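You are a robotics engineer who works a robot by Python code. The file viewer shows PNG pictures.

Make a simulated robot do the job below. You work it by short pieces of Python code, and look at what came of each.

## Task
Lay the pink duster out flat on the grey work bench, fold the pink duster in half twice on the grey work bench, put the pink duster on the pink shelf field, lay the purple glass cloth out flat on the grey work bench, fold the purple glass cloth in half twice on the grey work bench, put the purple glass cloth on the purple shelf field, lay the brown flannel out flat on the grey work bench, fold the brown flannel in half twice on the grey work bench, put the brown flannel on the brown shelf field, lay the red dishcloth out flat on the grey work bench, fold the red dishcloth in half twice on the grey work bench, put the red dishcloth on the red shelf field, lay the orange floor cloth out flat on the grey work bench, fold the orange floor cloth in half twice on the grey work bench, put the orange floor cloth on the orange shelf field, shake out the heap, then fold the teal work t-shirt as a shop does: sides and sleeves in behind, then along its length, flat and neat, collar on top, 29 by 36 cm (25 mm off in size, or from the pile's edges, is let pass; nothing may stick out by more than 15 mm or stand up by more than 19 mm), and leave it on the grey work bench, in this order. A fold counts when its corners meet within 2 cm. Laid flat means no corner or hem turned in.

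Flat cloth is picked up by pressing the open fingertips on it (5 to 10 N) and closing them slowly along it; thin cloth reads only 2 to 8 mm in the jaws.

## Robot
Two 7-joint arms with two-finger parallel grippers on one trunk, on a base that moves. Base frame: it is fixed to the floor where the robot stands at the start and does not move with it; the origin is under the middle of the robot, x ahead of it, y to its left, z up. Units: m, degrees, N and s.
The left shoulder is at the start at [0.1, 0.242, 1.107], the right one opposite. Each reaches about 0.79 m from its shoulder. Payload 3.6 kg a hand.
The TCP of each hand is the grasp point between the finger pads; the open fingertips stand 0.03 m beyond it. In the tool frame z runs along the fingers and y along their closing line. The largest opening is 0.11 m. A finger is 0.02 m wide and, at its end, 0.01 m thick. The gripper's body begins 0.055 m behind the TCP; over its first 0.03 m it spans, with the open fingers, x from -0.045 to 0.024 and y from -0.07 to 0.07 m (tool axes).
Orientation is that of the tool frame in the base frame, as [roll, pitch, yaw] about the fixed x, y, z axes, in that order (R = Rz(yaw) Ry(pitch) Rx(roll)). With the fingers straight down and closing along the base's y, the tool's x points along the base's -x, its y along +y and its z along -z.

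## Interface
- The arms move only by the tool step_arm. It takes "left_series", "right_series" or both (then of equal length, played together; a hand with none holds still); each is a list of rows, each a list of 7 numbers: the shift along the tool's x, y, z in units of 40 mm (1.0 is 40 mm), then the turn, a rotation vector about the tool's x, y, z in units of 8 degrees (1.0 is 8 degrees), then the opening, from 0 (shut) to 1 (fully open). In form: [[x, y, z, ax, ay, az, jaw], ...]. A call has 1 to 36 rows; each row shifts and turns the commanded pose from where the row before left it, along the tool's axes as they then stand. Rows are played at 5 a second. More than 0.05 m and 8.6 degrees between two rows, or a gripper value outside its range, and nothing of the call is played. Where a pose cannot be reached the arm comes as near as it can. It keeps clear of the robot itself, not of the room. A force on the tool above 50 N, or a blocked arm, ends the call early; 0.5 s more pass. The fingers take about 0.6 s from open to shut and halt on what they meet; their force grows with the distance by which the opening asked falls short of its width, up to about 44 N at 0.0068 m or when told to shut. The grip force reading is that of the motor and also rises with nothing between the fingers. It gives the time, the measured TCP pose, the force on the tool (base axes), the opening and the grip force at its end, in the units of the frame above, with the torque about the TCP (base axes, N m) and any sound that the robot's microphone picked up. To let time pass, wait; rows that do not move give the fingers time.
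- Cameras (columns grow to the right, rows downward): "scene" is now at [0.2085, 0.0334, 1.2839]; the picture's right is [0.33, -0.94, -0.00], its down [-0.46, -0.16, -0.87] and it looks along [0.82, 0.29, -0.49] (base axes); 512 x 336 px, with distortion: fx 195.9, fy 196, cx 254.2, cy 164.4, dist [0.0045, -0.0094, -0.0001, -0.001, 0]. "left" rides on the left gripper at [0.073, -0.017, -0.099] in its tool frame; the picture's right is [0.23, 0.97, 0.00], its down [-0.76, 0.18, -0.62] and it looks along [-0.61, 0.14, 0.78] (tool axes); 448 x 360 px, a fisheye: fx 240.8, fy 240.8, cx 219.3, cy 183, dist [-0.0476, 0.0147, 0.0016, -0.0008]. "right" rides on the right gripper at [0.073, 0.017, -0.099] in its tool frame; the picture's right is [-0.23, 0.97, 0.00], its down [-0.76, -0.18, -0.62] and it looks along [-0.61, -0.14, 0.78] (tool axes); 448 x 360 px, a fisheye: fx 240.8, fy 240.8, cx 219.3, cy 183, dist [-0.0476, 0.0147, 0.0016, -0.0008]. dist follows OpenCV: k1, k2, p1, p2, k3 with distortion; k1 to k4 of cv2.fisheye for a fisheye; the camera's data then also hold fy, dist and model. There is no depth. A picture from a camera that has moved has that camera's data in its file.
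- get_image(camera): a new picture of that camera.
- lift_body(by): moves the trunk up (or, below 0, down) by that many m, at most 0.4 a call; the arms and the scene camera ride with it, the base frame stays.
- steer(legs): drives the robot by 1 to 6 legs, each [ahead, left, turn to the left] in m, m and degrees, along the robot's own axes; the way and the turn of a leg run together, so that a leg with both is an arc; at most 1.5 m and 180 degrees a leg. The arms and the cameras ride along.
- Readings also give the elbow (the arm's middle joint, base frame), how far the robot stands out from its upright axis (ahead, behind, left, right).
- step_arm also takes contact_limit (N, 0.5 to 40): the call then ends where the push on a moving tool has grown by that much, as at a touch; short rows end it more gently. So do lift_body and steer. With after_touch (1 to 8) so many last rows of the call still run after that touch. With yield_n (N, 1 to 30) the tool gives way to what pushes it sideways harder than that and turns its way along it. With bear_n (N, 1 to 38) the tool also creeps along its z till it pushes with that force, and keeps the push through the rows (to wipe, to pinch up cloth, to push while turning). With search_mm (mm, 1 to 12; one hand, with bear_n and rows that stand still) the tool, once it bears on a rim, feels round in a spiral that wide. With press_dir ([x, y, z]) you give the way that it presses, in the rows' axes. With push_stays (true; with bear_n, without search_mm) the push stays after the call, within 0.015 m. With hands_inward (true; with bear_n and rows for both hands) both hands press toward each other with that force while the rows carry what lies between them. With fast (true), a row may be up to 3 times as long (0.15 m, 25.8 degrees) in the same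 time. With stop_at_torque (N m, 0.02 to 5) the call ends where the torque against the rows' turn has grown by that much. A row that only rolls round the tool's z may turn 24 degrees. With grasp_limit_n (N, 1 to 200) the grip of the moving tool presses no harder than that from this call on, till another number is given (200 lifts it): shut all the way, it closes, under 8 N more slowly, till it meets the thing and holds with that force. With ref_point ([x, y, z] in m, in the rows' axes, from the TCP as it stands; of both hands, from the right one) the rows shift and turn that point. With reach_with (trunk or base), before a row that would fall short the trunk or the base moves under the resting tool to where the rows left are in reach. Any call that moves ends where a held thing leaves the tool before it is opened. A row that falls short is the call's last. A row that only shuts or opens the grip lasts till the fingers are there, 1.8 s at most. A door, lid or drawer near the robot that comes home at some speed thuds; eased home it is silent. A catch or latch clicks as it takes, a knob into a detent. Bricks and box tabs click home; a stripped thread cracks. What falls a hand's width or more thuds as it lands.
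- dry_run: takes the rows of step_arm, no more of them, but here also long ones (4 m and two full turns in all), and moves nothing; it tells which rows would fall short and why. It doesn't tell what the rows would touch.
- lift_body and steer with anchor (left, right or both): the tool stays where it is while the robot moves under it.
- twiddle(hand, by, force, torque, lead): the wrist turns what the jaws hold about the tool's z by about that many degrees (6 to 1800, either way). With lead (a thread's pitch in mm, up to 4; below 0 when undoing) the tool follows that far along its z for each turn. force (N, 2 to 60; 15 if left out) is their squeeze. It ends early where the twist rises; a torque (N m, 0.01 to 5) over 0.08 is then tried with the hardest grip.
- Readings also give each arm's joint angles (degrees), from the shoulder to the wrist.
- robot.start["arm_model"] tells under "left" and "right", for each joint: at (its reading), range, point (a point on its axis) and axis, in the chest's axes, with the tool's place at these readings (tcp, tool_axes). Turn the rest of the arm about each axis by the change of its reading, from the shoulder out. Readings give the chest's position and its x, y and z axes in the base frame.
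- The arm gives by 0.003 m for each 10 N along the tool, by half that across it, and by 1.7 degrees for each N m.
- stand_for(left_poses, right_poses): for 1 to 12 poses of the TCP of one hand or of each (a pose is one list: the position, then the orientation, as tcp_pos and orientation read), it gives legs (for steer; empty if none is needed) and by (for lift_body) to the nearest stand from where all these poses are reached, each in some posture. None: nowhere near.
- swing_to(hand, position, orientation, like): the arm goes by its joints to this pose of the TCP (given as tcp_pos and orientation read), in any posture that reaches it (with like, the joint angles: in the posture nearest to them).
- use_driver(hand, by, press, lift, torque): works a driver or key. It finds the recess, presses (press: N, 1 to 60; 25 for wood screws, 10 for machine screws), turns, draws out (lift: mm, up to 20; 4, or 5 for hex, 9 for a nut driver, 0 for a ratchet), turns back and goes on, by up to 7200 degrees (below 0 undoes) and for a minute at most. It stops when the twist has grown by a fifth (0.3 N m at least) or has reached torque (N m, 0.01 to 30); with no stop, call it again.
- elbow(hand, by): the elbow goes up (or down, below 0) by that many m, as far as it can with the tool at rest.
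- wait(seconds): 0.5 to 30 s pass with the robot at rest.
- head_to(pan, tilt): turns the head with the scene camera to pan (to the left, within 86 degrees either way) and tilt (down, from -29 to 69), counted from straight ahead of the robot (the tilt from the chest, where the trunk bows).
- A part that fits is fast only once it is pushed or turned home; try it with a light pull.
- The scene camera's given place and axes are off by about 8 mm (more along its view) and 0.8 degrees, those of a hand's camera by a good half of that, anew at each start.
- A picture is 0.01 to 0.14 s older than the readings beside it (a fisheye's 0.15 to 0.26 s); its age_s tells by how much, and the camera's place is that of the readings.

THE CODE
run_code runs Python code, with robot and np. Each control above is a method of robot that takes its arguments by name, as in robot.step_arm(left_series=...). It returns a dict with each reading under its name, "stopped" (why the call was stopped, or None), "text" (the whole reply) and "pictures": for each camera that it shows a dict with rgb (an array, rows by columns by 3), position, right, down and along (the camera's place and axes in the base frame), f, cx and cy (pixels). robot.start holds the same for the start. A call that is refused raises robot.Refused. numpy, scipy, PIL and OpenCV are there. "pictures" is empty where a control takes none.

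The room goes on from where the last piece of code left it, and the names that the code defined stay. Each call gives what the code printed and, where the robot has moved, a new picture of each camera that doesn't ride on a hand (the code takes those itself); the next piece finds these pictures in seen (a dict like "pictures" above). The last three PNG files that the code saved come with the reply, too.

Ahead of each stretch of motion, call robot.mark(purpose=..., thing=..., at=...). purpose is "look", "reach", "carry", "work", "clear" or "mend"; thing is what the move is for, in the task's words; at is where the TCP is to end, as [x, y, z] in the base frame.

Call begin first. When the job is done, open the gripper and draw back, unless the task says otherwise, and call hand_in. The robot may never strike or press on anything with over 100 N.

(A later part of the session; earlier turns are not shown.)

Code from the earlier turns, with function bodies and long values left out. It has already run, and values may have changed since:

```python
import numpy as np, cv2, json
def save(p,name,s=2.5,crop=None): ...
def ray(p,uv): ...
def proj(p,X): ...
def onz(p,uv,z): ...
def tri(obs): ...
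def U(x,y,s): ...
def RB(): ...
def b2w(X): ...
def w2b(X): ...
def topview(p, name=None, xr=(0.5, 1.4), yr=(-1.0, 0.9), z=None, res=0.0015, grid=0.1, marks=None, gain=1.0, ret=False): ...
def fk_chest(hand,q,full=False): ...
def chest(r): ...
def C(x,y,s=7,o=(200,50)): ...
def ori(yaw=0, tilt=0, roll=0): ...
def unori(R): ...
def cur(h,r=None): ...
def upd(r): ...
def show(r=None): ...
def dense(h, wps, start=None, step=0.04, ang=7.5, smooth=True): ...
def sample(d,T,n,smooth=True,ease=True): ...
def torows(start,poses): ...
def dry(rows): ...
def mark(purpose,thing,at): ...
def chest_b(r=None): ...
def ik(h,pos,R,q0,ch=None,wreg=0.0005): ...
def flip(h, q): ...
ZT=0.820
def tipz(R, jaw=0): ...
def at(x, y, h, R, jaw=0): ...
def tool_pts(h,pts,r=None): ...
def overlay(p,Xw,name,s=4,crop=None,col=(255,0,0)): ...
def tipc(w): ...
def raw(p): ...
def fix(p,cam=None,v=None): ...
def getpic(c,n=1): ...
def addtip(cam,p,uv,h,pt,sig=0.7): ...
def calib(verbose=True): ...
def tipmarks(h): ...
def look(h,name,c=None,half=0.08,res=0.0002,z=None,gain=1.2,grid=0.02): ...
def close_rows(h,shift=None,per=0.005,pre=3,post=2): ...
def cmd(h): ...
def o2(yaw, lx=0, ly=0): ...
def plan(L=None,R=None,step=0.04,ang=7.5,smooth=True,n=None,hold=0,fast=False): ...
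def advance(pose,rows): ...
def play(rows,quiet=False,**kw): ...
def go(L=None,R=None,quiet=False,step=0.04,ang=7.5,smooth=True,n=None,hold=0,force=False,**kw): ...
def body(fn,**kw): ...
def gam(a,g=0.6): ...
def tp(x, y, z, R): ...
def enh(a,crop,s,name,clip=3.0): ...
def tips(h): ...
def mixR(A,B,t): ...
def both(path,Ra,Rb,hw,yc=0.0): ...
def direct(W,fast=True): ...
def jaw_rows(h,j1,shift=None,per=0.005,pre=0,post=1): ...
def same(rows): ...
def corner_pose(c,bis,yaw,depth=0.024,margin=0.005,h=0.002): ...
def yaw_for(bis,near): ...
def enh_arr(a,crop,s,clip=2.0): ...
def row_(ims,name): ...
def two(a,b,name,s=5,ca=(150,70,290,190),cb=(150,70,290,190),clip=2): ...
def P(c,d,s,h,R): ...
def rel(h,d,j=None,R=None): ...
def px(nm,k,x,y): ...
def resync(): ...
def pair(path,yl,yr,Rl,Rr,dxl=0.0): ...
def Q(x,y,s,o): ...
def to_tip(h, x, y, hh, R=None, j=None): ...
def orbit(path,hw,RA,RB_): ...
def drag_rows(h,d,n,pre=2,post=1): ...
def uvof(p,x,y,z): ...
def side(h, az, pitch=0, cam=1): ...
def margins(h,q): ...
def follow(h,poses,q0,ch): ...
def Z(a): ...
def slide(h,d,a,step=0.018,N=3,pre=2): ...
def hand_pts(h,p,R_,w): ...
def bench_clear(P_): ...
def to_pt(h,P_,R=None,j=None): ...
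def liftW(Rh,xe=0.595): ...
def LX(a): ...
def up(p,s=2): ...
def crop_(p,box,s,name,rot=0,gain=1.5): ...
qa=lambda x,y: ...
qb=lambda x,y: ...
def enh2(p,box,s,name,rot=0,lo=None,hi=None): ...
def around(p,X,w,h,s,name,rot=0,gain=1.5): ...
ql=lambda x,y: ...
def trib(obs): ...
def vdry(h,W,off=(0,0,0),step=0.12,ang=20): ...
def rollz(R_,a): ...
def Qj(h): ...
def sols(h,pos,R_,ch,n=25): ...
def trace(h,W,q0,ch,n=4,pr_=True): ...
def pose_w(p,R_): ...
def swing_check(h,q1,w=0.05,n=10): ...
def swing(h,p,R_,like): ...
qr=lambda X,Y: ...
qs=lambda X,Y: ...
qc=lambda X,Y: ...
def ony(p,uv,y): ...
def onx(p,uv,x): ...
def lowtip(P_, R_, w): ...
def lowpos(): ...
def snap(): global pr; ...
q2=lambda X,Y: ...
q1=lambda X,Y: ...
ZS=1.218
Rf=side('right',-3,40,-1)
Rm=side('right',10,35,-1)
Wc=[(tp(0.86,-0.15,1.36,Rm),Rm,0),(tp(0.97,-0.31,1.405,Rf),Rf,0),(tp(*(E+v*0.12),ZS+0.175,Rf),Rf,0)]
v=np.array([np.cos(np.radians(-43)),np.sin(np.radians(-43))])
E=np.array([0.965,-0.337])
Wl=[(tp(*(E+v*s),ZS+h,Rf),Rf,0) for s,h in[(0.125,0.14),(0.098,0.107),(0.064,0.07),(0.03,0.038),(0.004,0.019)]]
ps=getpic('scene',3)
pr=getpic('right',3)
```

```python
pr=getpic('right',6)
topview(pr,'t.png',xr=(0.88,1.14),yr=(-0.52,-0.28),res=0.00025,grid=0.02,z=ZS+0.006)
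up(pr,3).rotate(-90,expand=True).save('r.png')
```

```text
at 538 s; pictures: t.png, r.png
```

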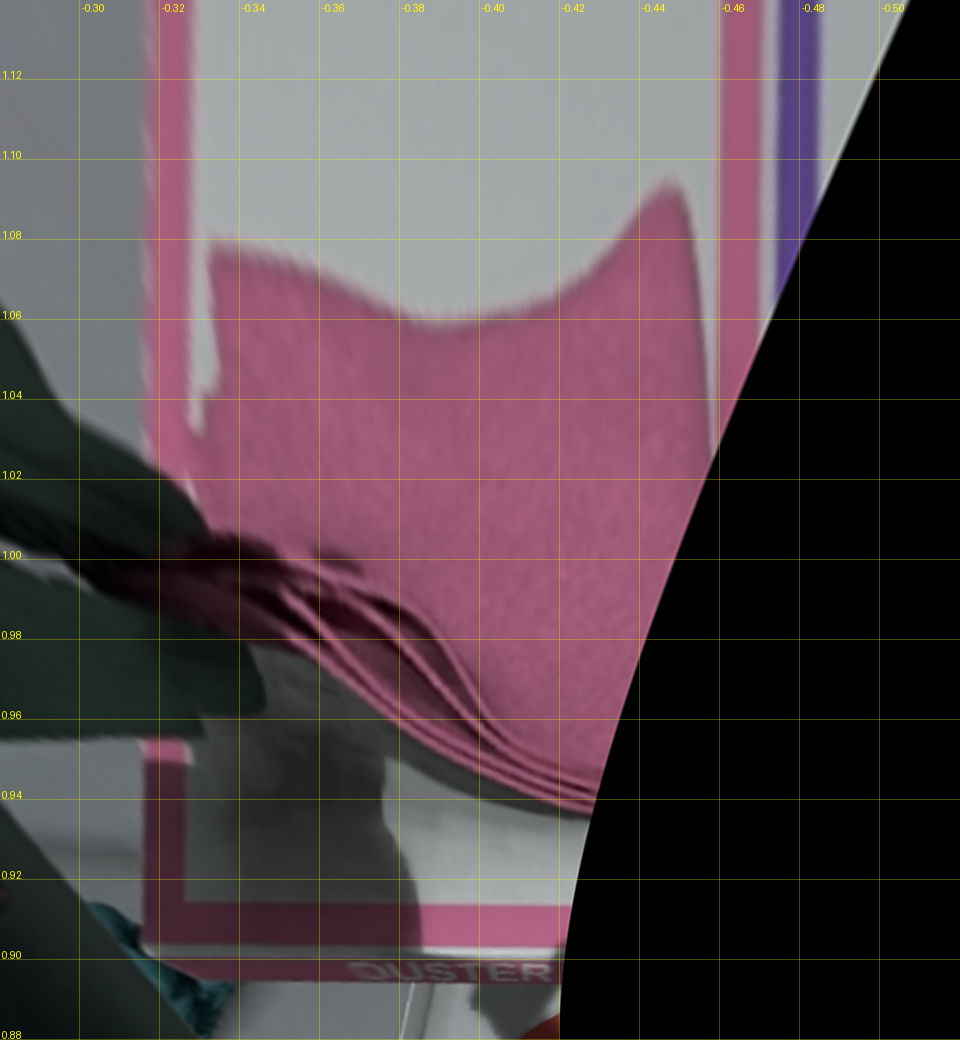

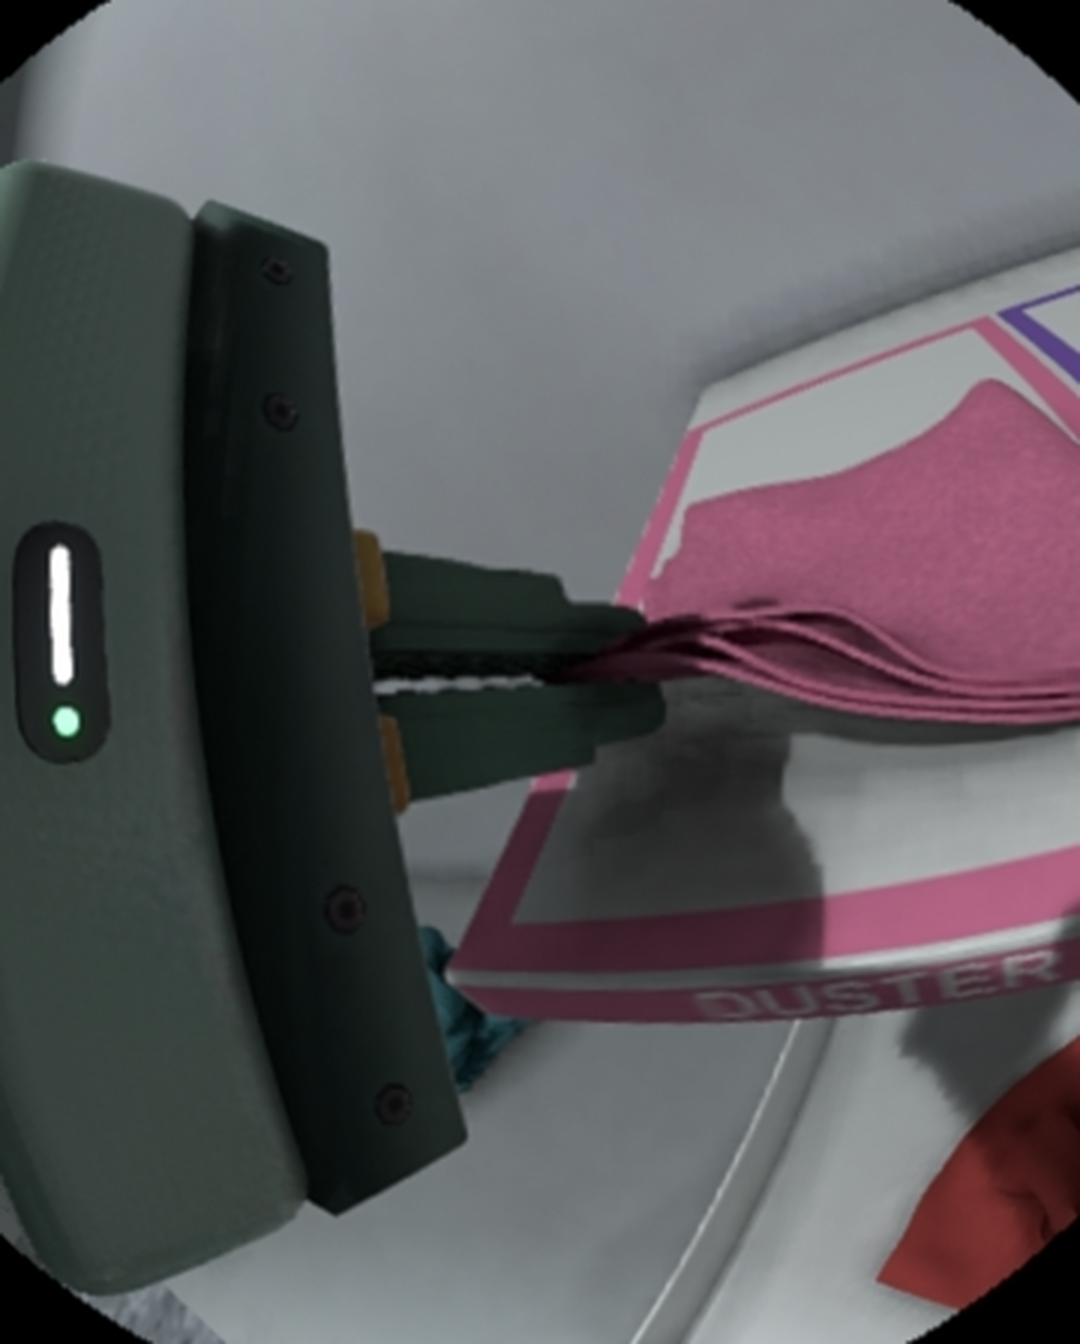

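```python
Rg=side('right',-3,27,-1); u=np.array([np.cos(np.radians(-6)),np.sin(np.radians(-6)),0])
E2=np.array([0.963,-0.338,ZS+0.0145])
go(R=[to_pt('right',E2,Rg,0)],step=0.012,quiet=False)
mark('clear','pink duster',tp(*(E2-0.08*u+[0,0,0.03]),Rg))
go(R=[to_pt('right',E2+[0,0,0.003],Rg,0.013/0.11)],hold=1,quiet=True)
Rv=side('right',-8,40,-1)
go(R=[to_pt('right',E2-0.04*u+[0,0,0.003],Rg,0.013/0.11),to_pt('right',E2-0.06*u+[0,0,0.008],Rg,0.013/0.11),to_pt('right',E2-0.075*u+[0,0.02,0.03],Rv,0.013/0.11)],step=0.012,hold=3)
pr=getpic('right',6); ps=getpic('scene',6)
topview(pr,'t.png',xr=(0.88,1.12),yr=(-0.52,-0.28),res=0.00025,grid=0.02,z=ZS+0.006)
_,br=around(pr,(0.945,-0.345,ZS+0.005),45,45,11,'r.png',-90,1.3)
```

```text
t 538.9 stopped: None
  left [0.6801 0.1994 1.1797] [-160.    10.    -0.2] F [-0.1 -0.2  0. ] w 0.033 g 0.0 q [81, 57, -89, 110, -122, 107, 39]
  right [ 0.9345 -0.3368  1.2464] [ 87.2  -0.1 -63.1] F [-0.4 -0.7 -0.6] w 0.0041 g 40.5 q [48, 37, -43, 94, 33, -69, -25]
  base [ 0.299 -0.063] -0.1 chest [ 0.305 -0.064  1.428] bow 1.0 trunk [-0.544, 0.22]
t 542.2 stopped: None
  left [0.6799 0.199  1.1798] [-160.    10.    -0.3] F [-0.7 -1.1 -0.4] w 0.033 g 0.0 q [81, 57, -89, 110, -122, 107, 39]
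  right [ 0.8664 -0.3061  1.2798] [ 81.9  -0.  -50. ] F [-0.4  1.2 -0.7] w 0.0129 g 0.1 q [49, 34, -39, 108, 55, -108, -8]
  base [ 0.299 -0.063] -0.1 chest [ 0.304 -0.065  1.43 ] bow 1.0 trunk [-0.544, 0.22]
r.png (158, 42, 248, 132) 11 -90
at 542 s; pictures: scene, t.png, r.png
```

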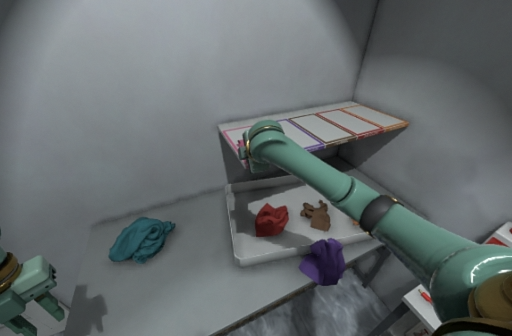

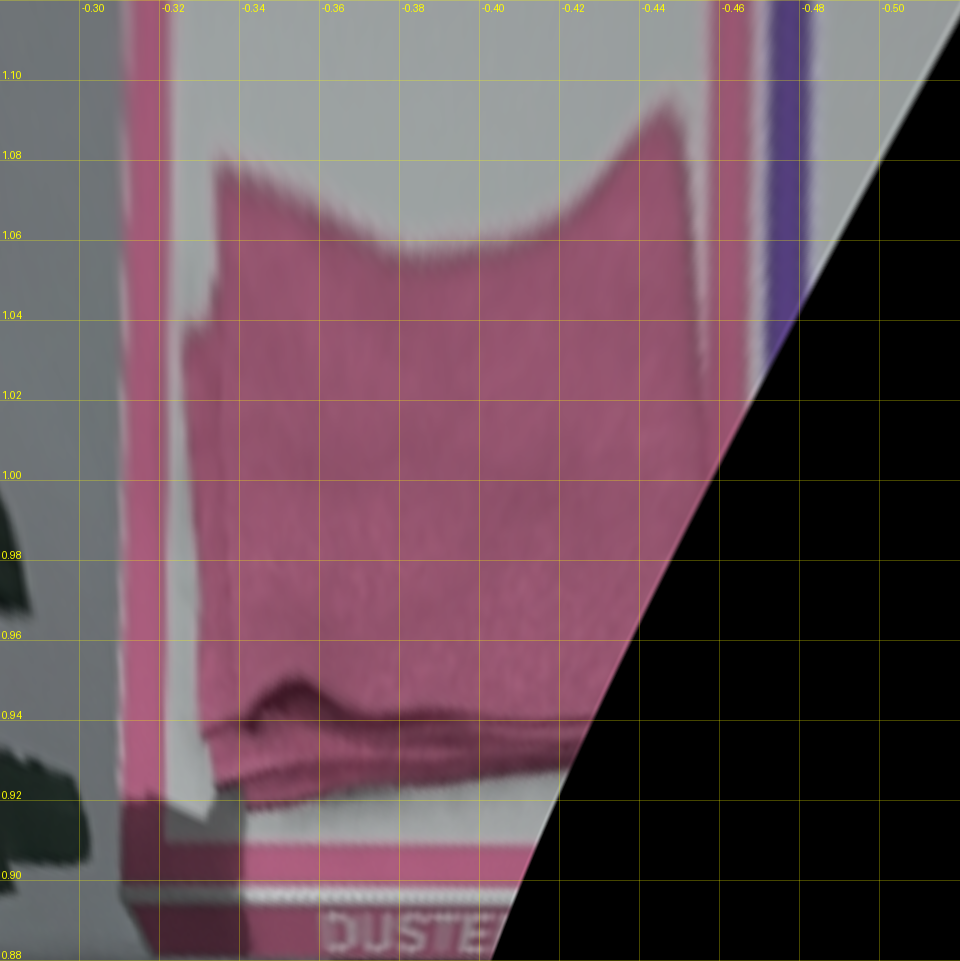

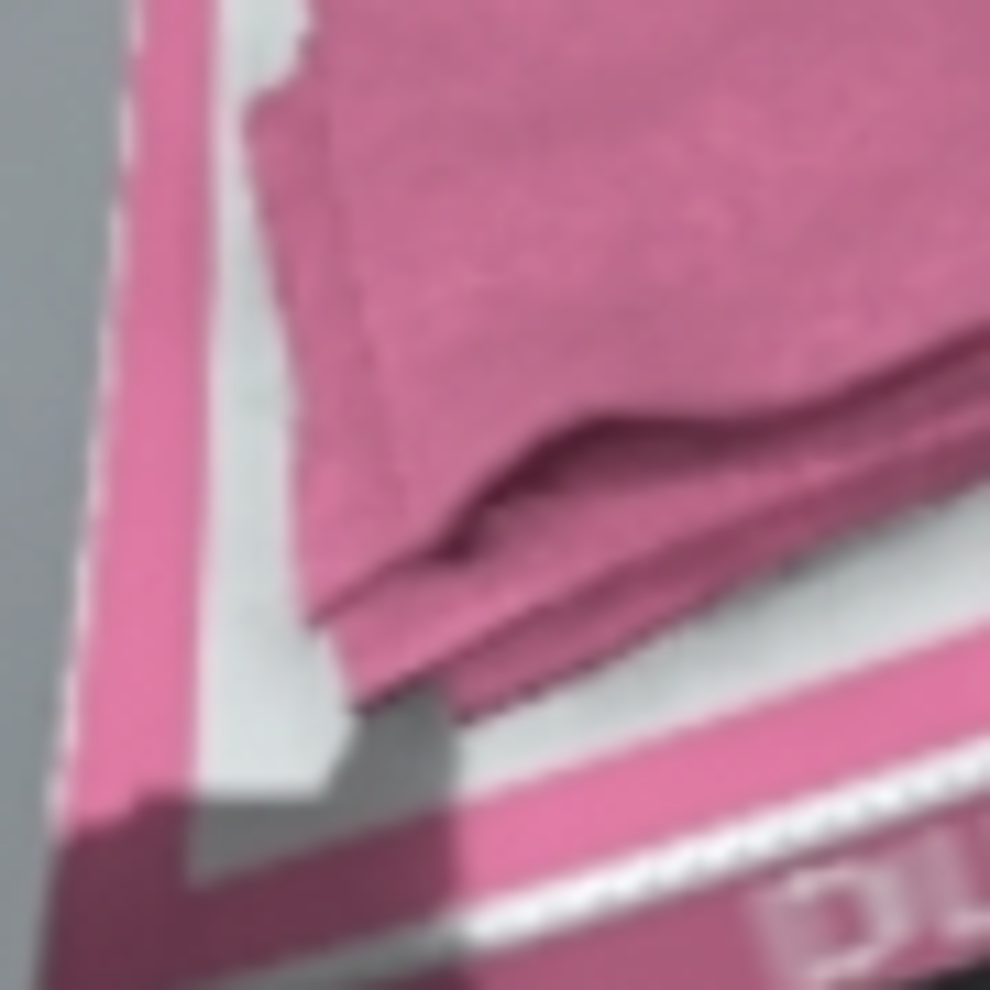

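```python
prA=pr; brA=br
Rv2=side('right',-12,45,-1)
go(R=[(tp(0.86,-0.21,1.30,Rv2),Rv2,0.12)],step=0.03,hold=1)
pr=getpic('right',6); ps=getpic('scene',6)
print(uvof(pr,0.93,-0.335,ZS+0.005))
_,br=around(pr,(0.935,-0.335,ZS+0.005),28,28,17,'r.png',-90,1.3)
```

```text
t 543.8 stopped: None
  left [0.68   0.1993 1.1797] [-160.    10.    -0.3] F [0.9 0.8 0. ] w 0.033 g 0.0 q [81, 57, -89, 110, -122, 107, 39]
  right [ 0.8387 -0.2046  1.3211] [ 78.2   0.1 -45.5] F [0.2 0.5 0.4] w 0.0129 g 0.0 q [56, 15, -41, 107, 68, -142, 17]
  base [ 0.299 -0.063] -0.1 chest [ 0.305 -0.065  1.43 ] bow 1.0 trunk [-0.544, 0.22]
[185.65712376   3.36393655]
r.png (155, -23, 211, 33) 17 -90
at 544 s; pictures: scene, r.png
```

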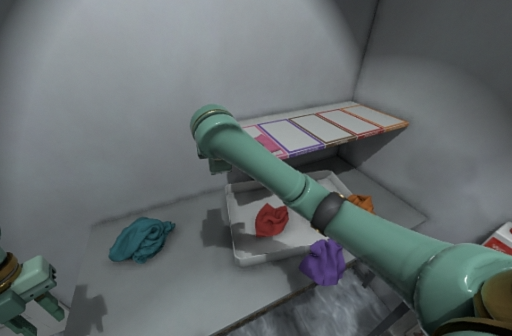

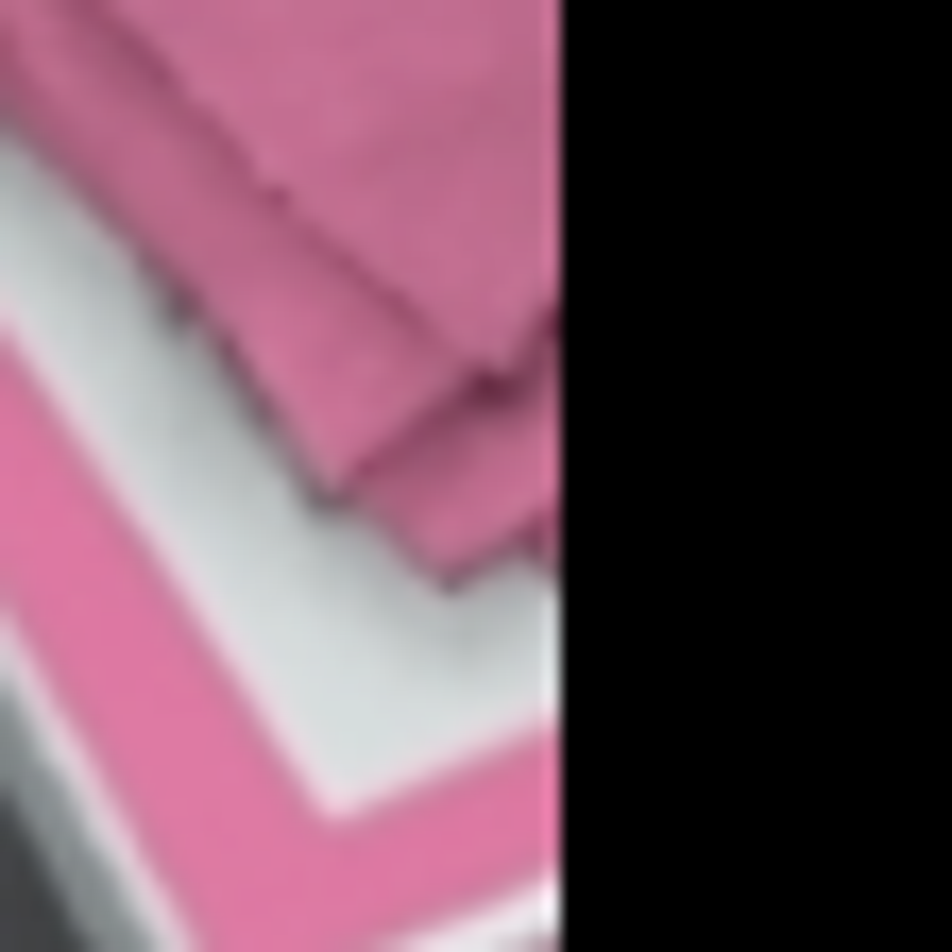

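```python
def qrot(box,s,rot):
    if rot==0: return lambda X,Y:(box[0]+X/s-.5,box[1]+Y/s-.5)
    if rot==180: return lambda X,Y:(box[2]-X/s-.5,box[3]-Y/s-.5)
    if rot==-90: return lambda X,Y:(box[0]+Y/s-.5,box[3]-X/s-.5)
    if rot==90: return lambda X,Y:(box[2]-Y/s-.5,box[1]+X/s-.5)
qa=qrot(brA,11,-90); qb=qrot(br,17,-90)
T={}
for n,a,b in [('C',(425,548),(492,372)),('D',(308,628),(325,500)),('B',(355,712),(450,590)),('A',(460,725),(565,590)),('fieldcorner',(190,888),(335,825))]:
    X,e=trib([(prA,qa(*a)),(pr,qb(*b))]); T[n]=X; print(n,X,e)
T['A']=w2b(onz(prA,qa(460,725),T['fieldcorner'][2]+0.001)[0]); print(T['A'])
import itertools
print({a+b:(round(np.linalg.norm(T[a]-T[b])*1e3,1),round(np.linalg.norm((T[a]-T[b])[:2])*1e3,1)) for a,b in itertools.combinations('ABCD',2)})
```

```text
C [ 0.9399 -0.3406  1.2251] [0.7 0.6]
D [ 0.9437 -0.3283  1.219 ] [0.3 0.2]
B [ 0.9318 -0.3318  1.2183] [0.4 0.3]
A [ 0.9302 -0.3393  1.2156] [0.8 0.6]
fieldcorner [ 0.9203 -0.3174  1.2159] [0.2 0.2]
[ 0.92733886 -0.33969683  1.2169    ]
{'AB': (np.float64(9.2), np.float64(9.1)), 'AC': (np.float64(15.0), np.float64(12.6)), 'AD': (np.float64(20.0), np.float64(19.9)), 'BC': (np.float64(13.8), np.float64(12.0)), 'BD': (np.float64(12.4), np.float64(12.4)), 'CD': (np.float64(14.2), np.float64(12.9))}
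at 544 s; pictures: none, as the robot has not moved
```

```python
Rv3=side('right',-5,68,-1)
mark('look','pink duster',tp(0.935,-0.295,ZS+0.03,Rv3))
go(R=[(tp(0.90,-0.26,ZS+0.06,mixR(Rv2,Rv3,0.6)),mixR(Rv2,Rv3,0.6),0.06),(tp(0.935,-0.293,ZS+0.03,Rv3),Rv3,0.0)],step=0.03,hold=1)
pr=getpic('right',8); prC=pr
_,br=around(pr,(0.936,-0.335,ZS+0.003),30,30,16,'r.png',-90,1.3)
topview(pr,'t.png',xr=(0.89,1.10),yr=(-0.48,-0.29),res=0.0002,grid=0.02,z=ZS+0.002)
```

```text
t 545.2 stopped: None
  left [0.6799 0.1993 1.1798] [-160.    10.    -0.3] F [-0.5 -0.3 -0.3] w 0.033 g 0.1 q [81, 57, -89, 110, -122, 107, 39]
  right [ 0.923  -0.2905  1.2753] [ 85.2  -0.1 -22.2] F [0.1 0.2 0.3] w 0.0 g 33.7 q [66, 17, -33, 69, 77, -126, -18]
  base [ 0.299 -0.063] -0.1 chest [ 0.304 -0.065  1.43 ] bow 1.0 trunk [-0.544, 0.22]
r.png (185, 48, 245, 108) 16 -90
at 545 s; pictures: scene, r.png, t.png
```

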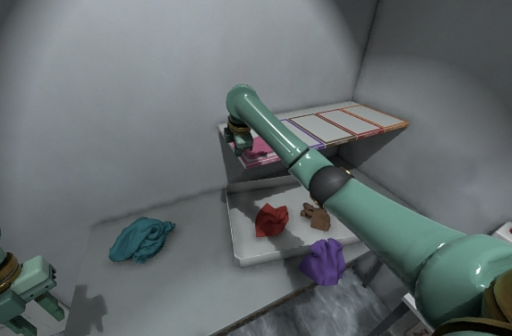

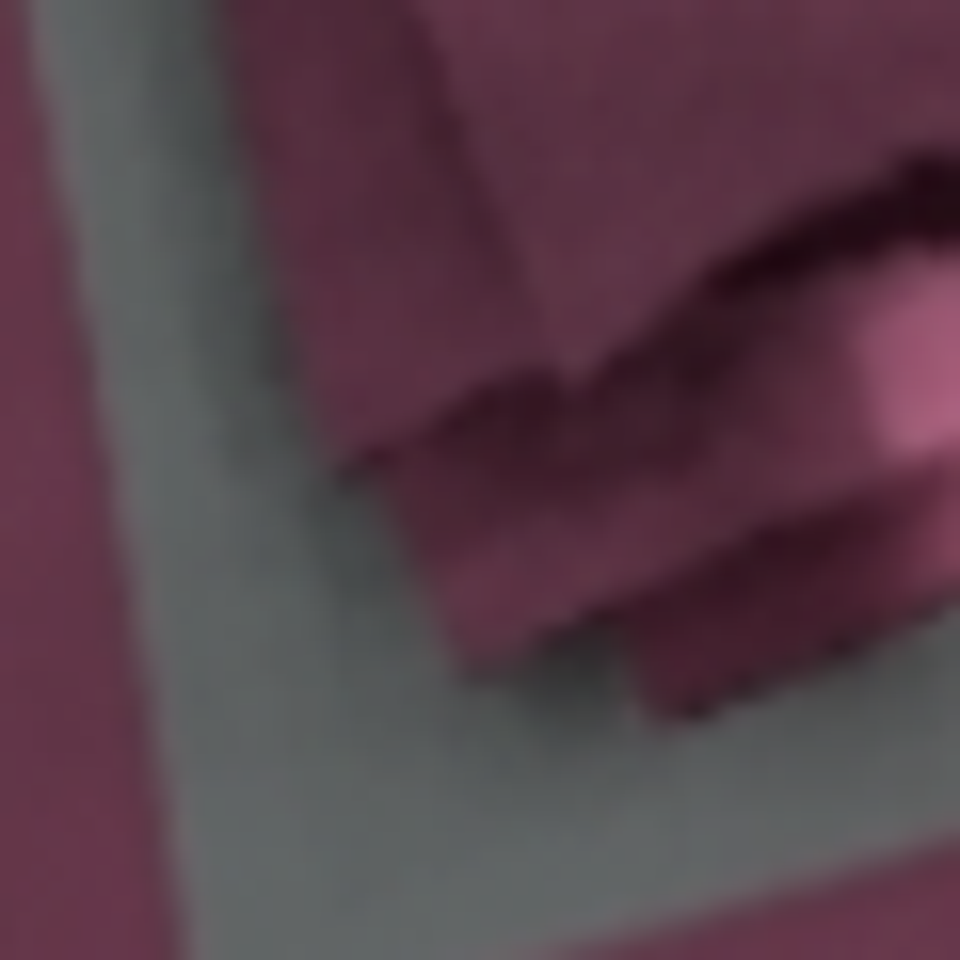

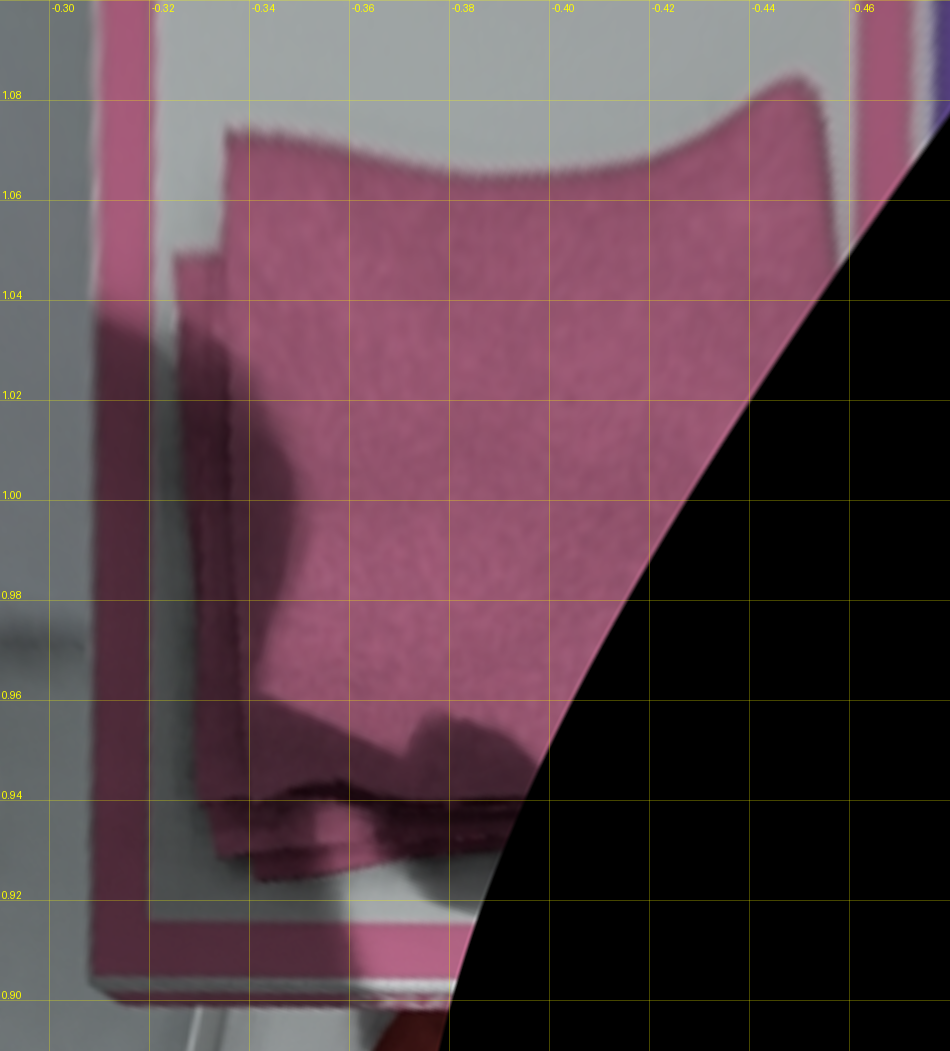

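```python
qb=qrot(br,16,-90); T={}
for n,a,b in [('C',(425,548),(572,395)),('D',(308,628),(335,472)),('B',(355,712),(470,685)),('A',(460,725),(655,728))]:
    X,e=trib([(prA,qa(*a)),(pr,qb(*b))]); T[n]=X; print(n,X,e)
print({a+b:(round(float(np.linalg.norm(T[a]-T[b])*1e3),1),round(float(np.linalg.norm((T[a]-T[b])[:2])*1e3),1)) for a,b in itertools.combinations('ABCD',2)})
```

```text
C [ 0.9351 -0.3416  1.2274] [0.4 0.4]
D [ 0.9381 -0.3299  1.2223] [0.3 0.4]
B [ 0.9277 -0.3332  1.2207] [0.6 0.8]
A [ 0.9242 -0.3406  1.2192] [0.3 0.3]
{'AB': (8.3, 8.2), 'AC': (13.7, 10.9), 'AD': (17.8, 17.5), 'BC': (13.0, 11.2), 'BD': (11.0, 10.9), 'CD': (13.1, 12.1)}
at 545 s; pictures: none, as the robot has not moved
```

```python
Ra=side('right',0,70,-1)
mark('clear','pink duster',[0.76,-0.25,1.25])
go(R=[(tp(0.90,-0.275,ZS+0.05,Rv3),Rv3,0.05),(tp(0.76,-0.25,1.24,Ra),Ra,0.2)],quiet=True)
body('lift_body',by=-0.22); body('head_to',pan=-50,tilt=50); show()
ps=getpic('scene',4); up(ps,3).save('s.png')
```

```text
t 551.7 stopped: None
  left [0.6814 0.1997 0.9602] [-160.    10.2    0. ] F [ 0.1 -0.6 -0.1] w 0.033 g 0.1 q [77, 61, -78, 119, -128, 112, 40]
  right [ 0.7478 -0.2486  1.049 ] [ 90.   -0.1 -20.4] F [-0.5  0.2  0.6] w 0.0225 g 0.0 q [90, 48, -78, 126, 108, -114, 23]
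  base [ 0.299 -0.063] -0.1 chest [ 0.344 -0.064  1.212] bow 7.3 trunk [-0.324, 0.44]
at 552 s; pictures: scene, s.png
```

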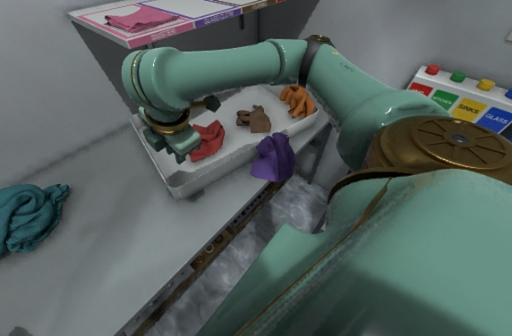

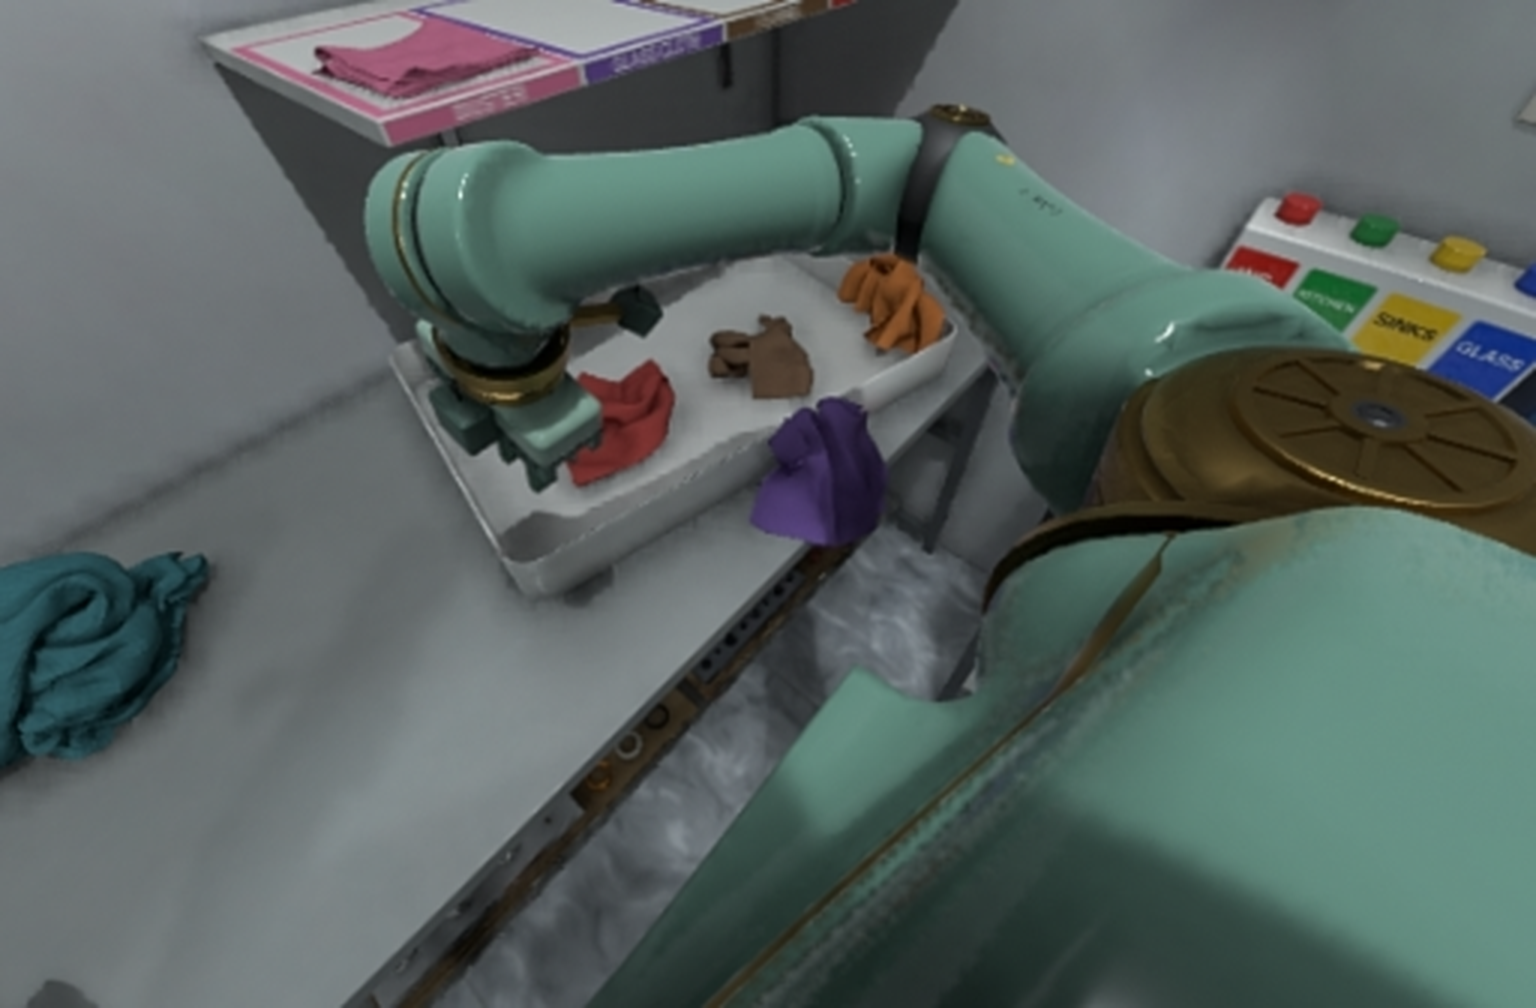

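```python
mark('reach','purple glass cloth',[0.72,-0.46,1.05])
body('steer',legs=[[0,-0.205,0]]); body('head_to',pan=-25,tilt=50); show()
ps=getpic('scene',4); pr=getpic('right',4)
up(ps,3).save('s.png'); up(pr,3).save('r.png')
```

```text
t 555.0 stopped: None
  left [ 0.6807 -0.0072  0.9601] [-160.     9.8    0. ] F [0.6 0.7 0.6] w 0.033 g 0.2 q [77, 61, -78, 119, -128, 112, 41]
  right [ 0.7481 -0.4541  1.0486] [ 90.   -0.1 -20.4] F [-0.2  0.1 -0.9] w 0.0225 g 0.0 q [90, 48, -78, 126, 108, -114, 23]
  base [ 0.296 -0.266] 0.0 chest [ 0.344 -0.271  1.211] bow 7.3 trunk [-0.325, 0.439]
at 555 s; pictures: scene, s.png, r.png
```

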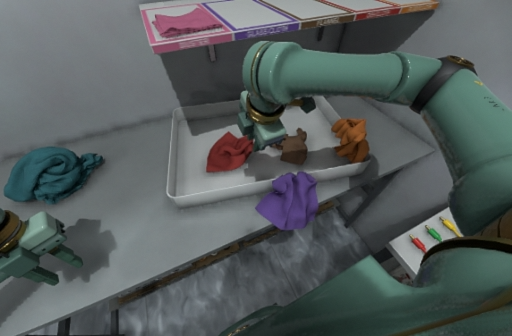

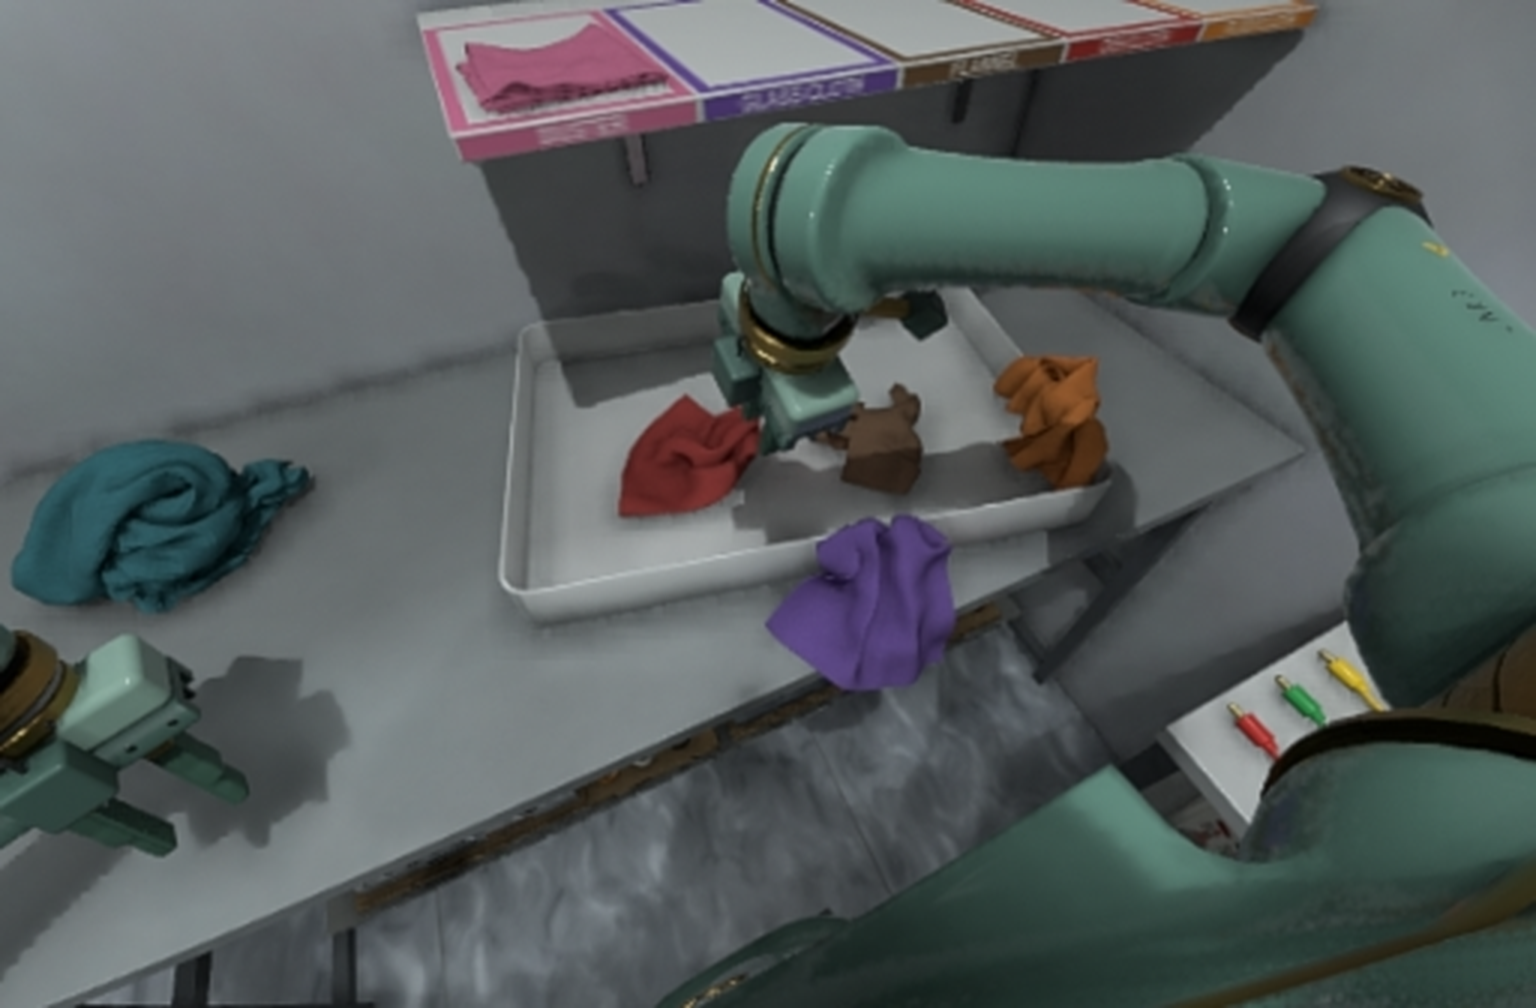

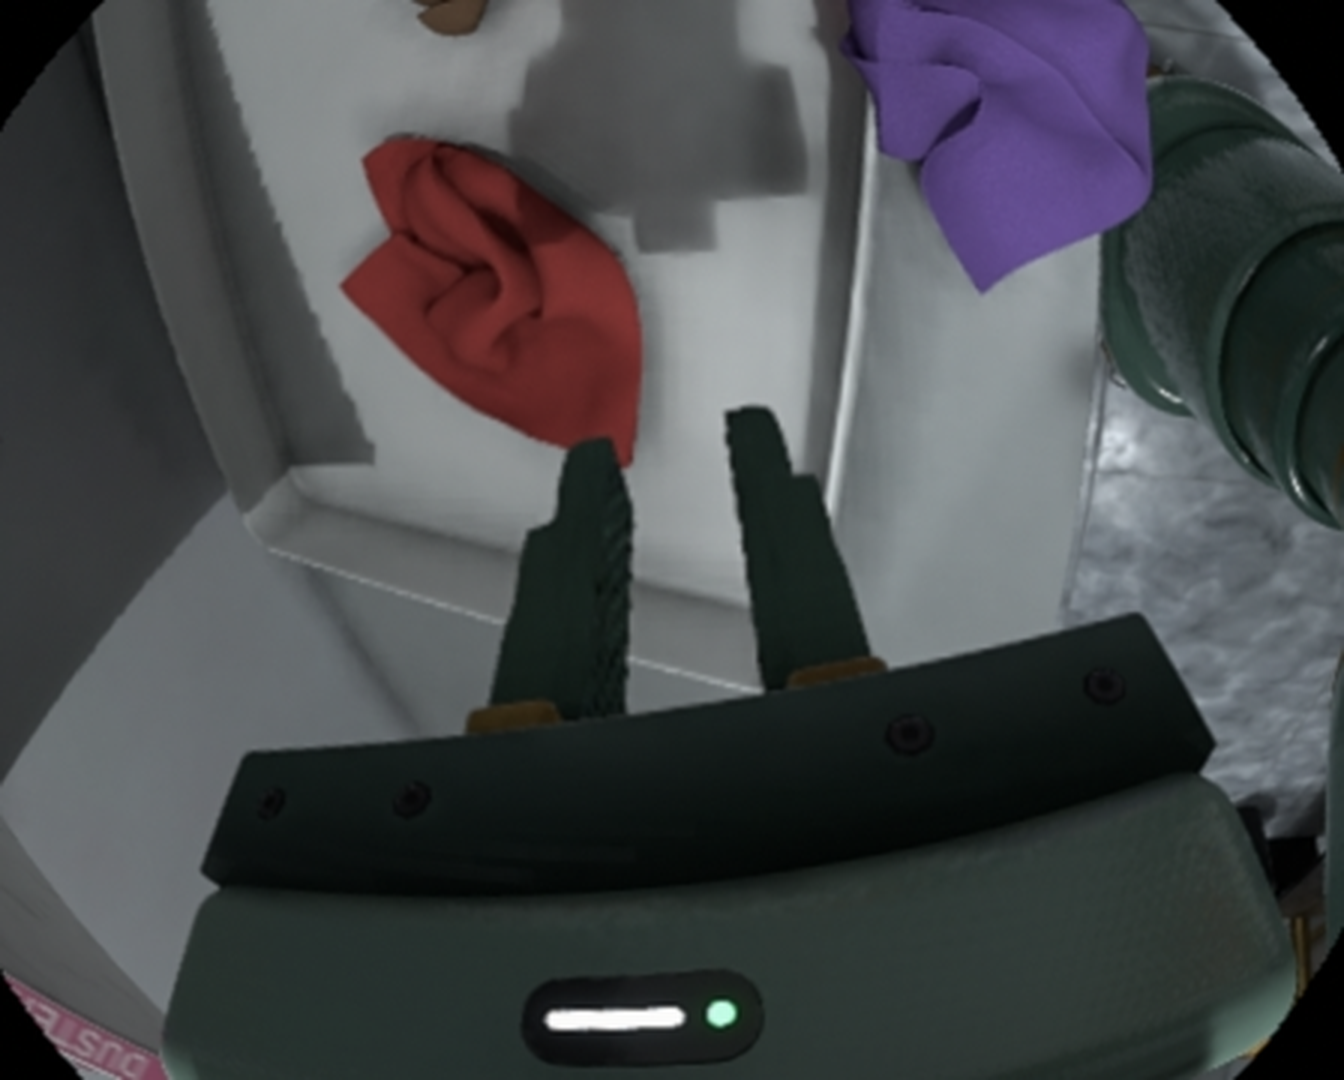

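```python
Rr=ori(165,8)
mark('reach','purple glass cloth',at(0.735,-0.55,0.12,Rr))
go(R=[(at(0.74,-0.545,0.125,Rr),Rr,0.5)],hold=1)
pr=getpic('right',4); ps=getpic('scene',4); up(pr,3).save('r.png')
```

```text
t 557.8 stopped: None
  left [ 0.6808 -0.0074  0.9601] [-160.     9.8    0. ] F [-0.6 -0.5  1.6] w 0.033 g 0.2 q [77, 61, -78, 119, -128, 112, 41]
  right [ 0.7439 -0.5476  0.9766] [165.4   8.3  -0.2] F [ 0.1 -0.1  0. ] w 0.0554 g 0.0 q [76, 54, -70, 105, 129, -123, -74]
  base [ 0.296 -0.266] 0.0 chest [ 0.344 -0.271  1.211] bow 7.3 trunk [-0.325, 0.439]
at 558 s; pictures: scene, r.png
```

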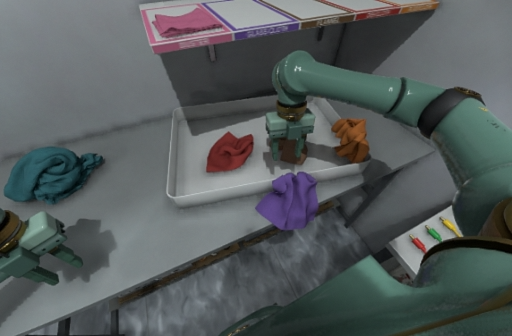

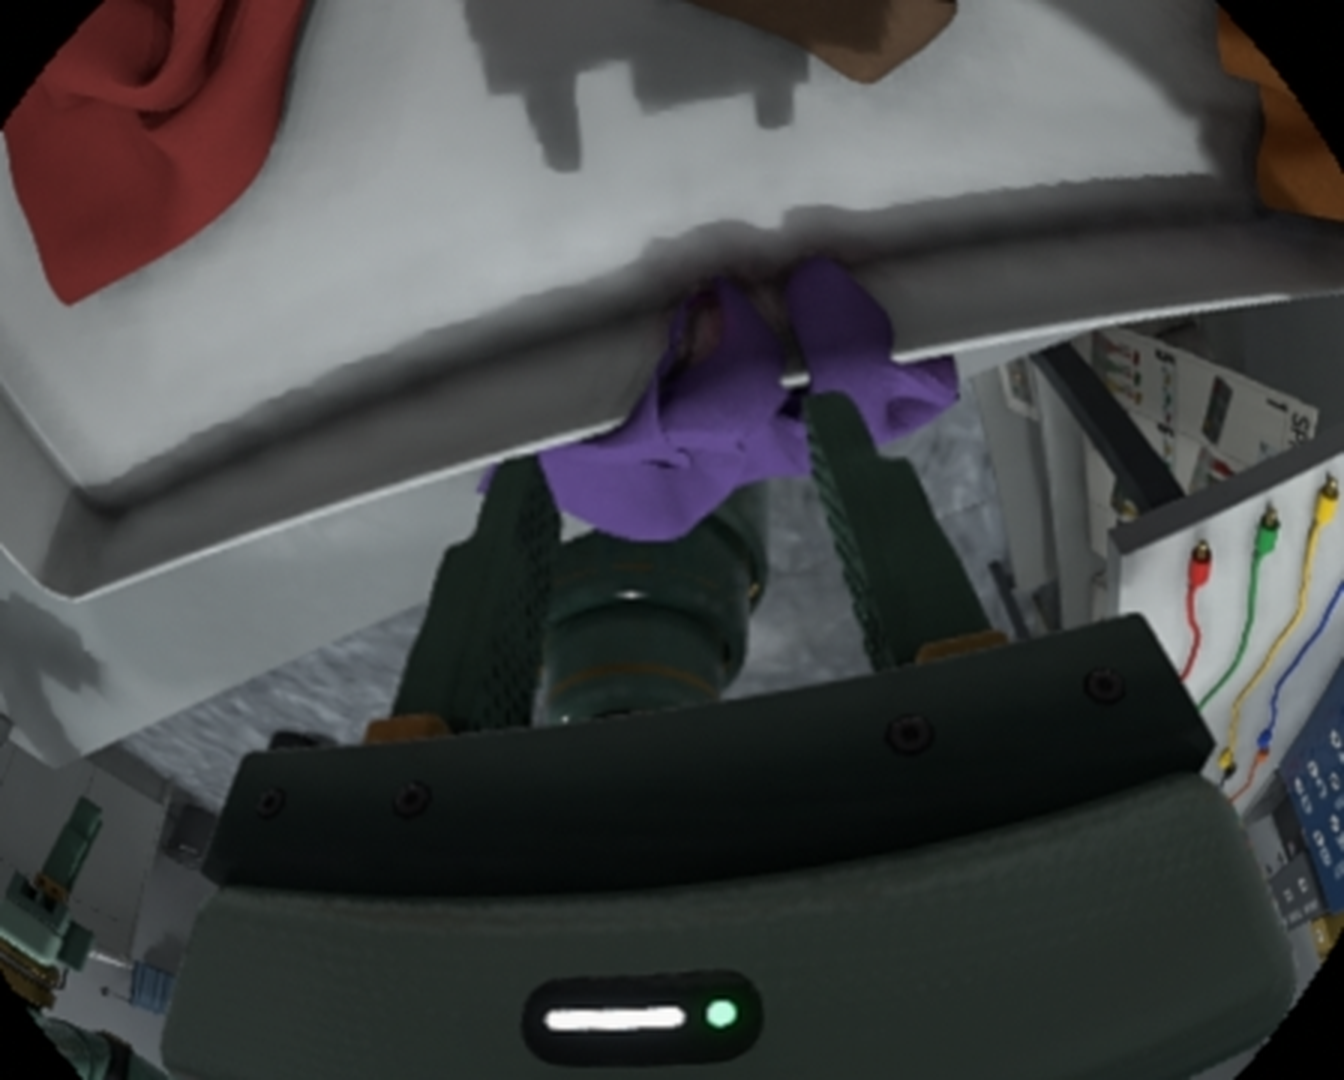

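```python
topview(ps,'t.png',xr=(0.55,0.8),yr=(-0.68,-0.35),res=0.0004,grid=0.05,z=ZT+0.002)
c=w2b(onz(ps,(766/3-.5,624/3-.5),ZT+0.002)[0]); print(c)
for uv in[(620,425),(890,358),(80,597),(1340,295)]: print(np.round(w2b(onz(pr,(uv[0]/3-.5,uv[1]/3-.5),0.885)[0]),3))
Rr=o2(178)
mark('reach','purple glass cloth',at(c[0],c[1]-0.01,0.002,Rr))
go(R=[(at(0.70,-0.47,0.11,Rr),Rr,0.35),(at(c[0],c[1]-0.008,0.04,Rr),Rr,0.29)],hold=1)
pr=look('right','r.png',c=(c[0],c[1]-0.03),half=0.09,res=0.0002,grid=0.02)
```

```text
[ 0.69354348 -0.42524713  0.822     ]
[ 0.714 -0.518  0.885]
[ 0.699 -0.601  0.885]
[ 0.773 -0.231  0.885]
[ 0.657 -0.799  0.885]
t 560.3 stopped: None
  left [ 0.6807 -0.0072  0.9601] [-160.     9.8    0. ] F [ 0.3 -0.4 -0.3] w 0.033 g 0.0 q [77, 61, -78, 119, -128, 112, 41]
  right [ 0.6939 -0.4355  0.8903] [ 1.78e+02  2.00e-01 -1.00e-01] F [1.1 0.  0.2] w 0.0313 g 0.1 q [63, 42, -74, 117, 102, -116, -69]
  base [ 0.296 -0.266] 0.0 chest [ 0.344 -0.27   1.212] bow 7.3 trunk [-0.325, 0.439]
at 560 s; pictures: scene, t.png, r.png
```

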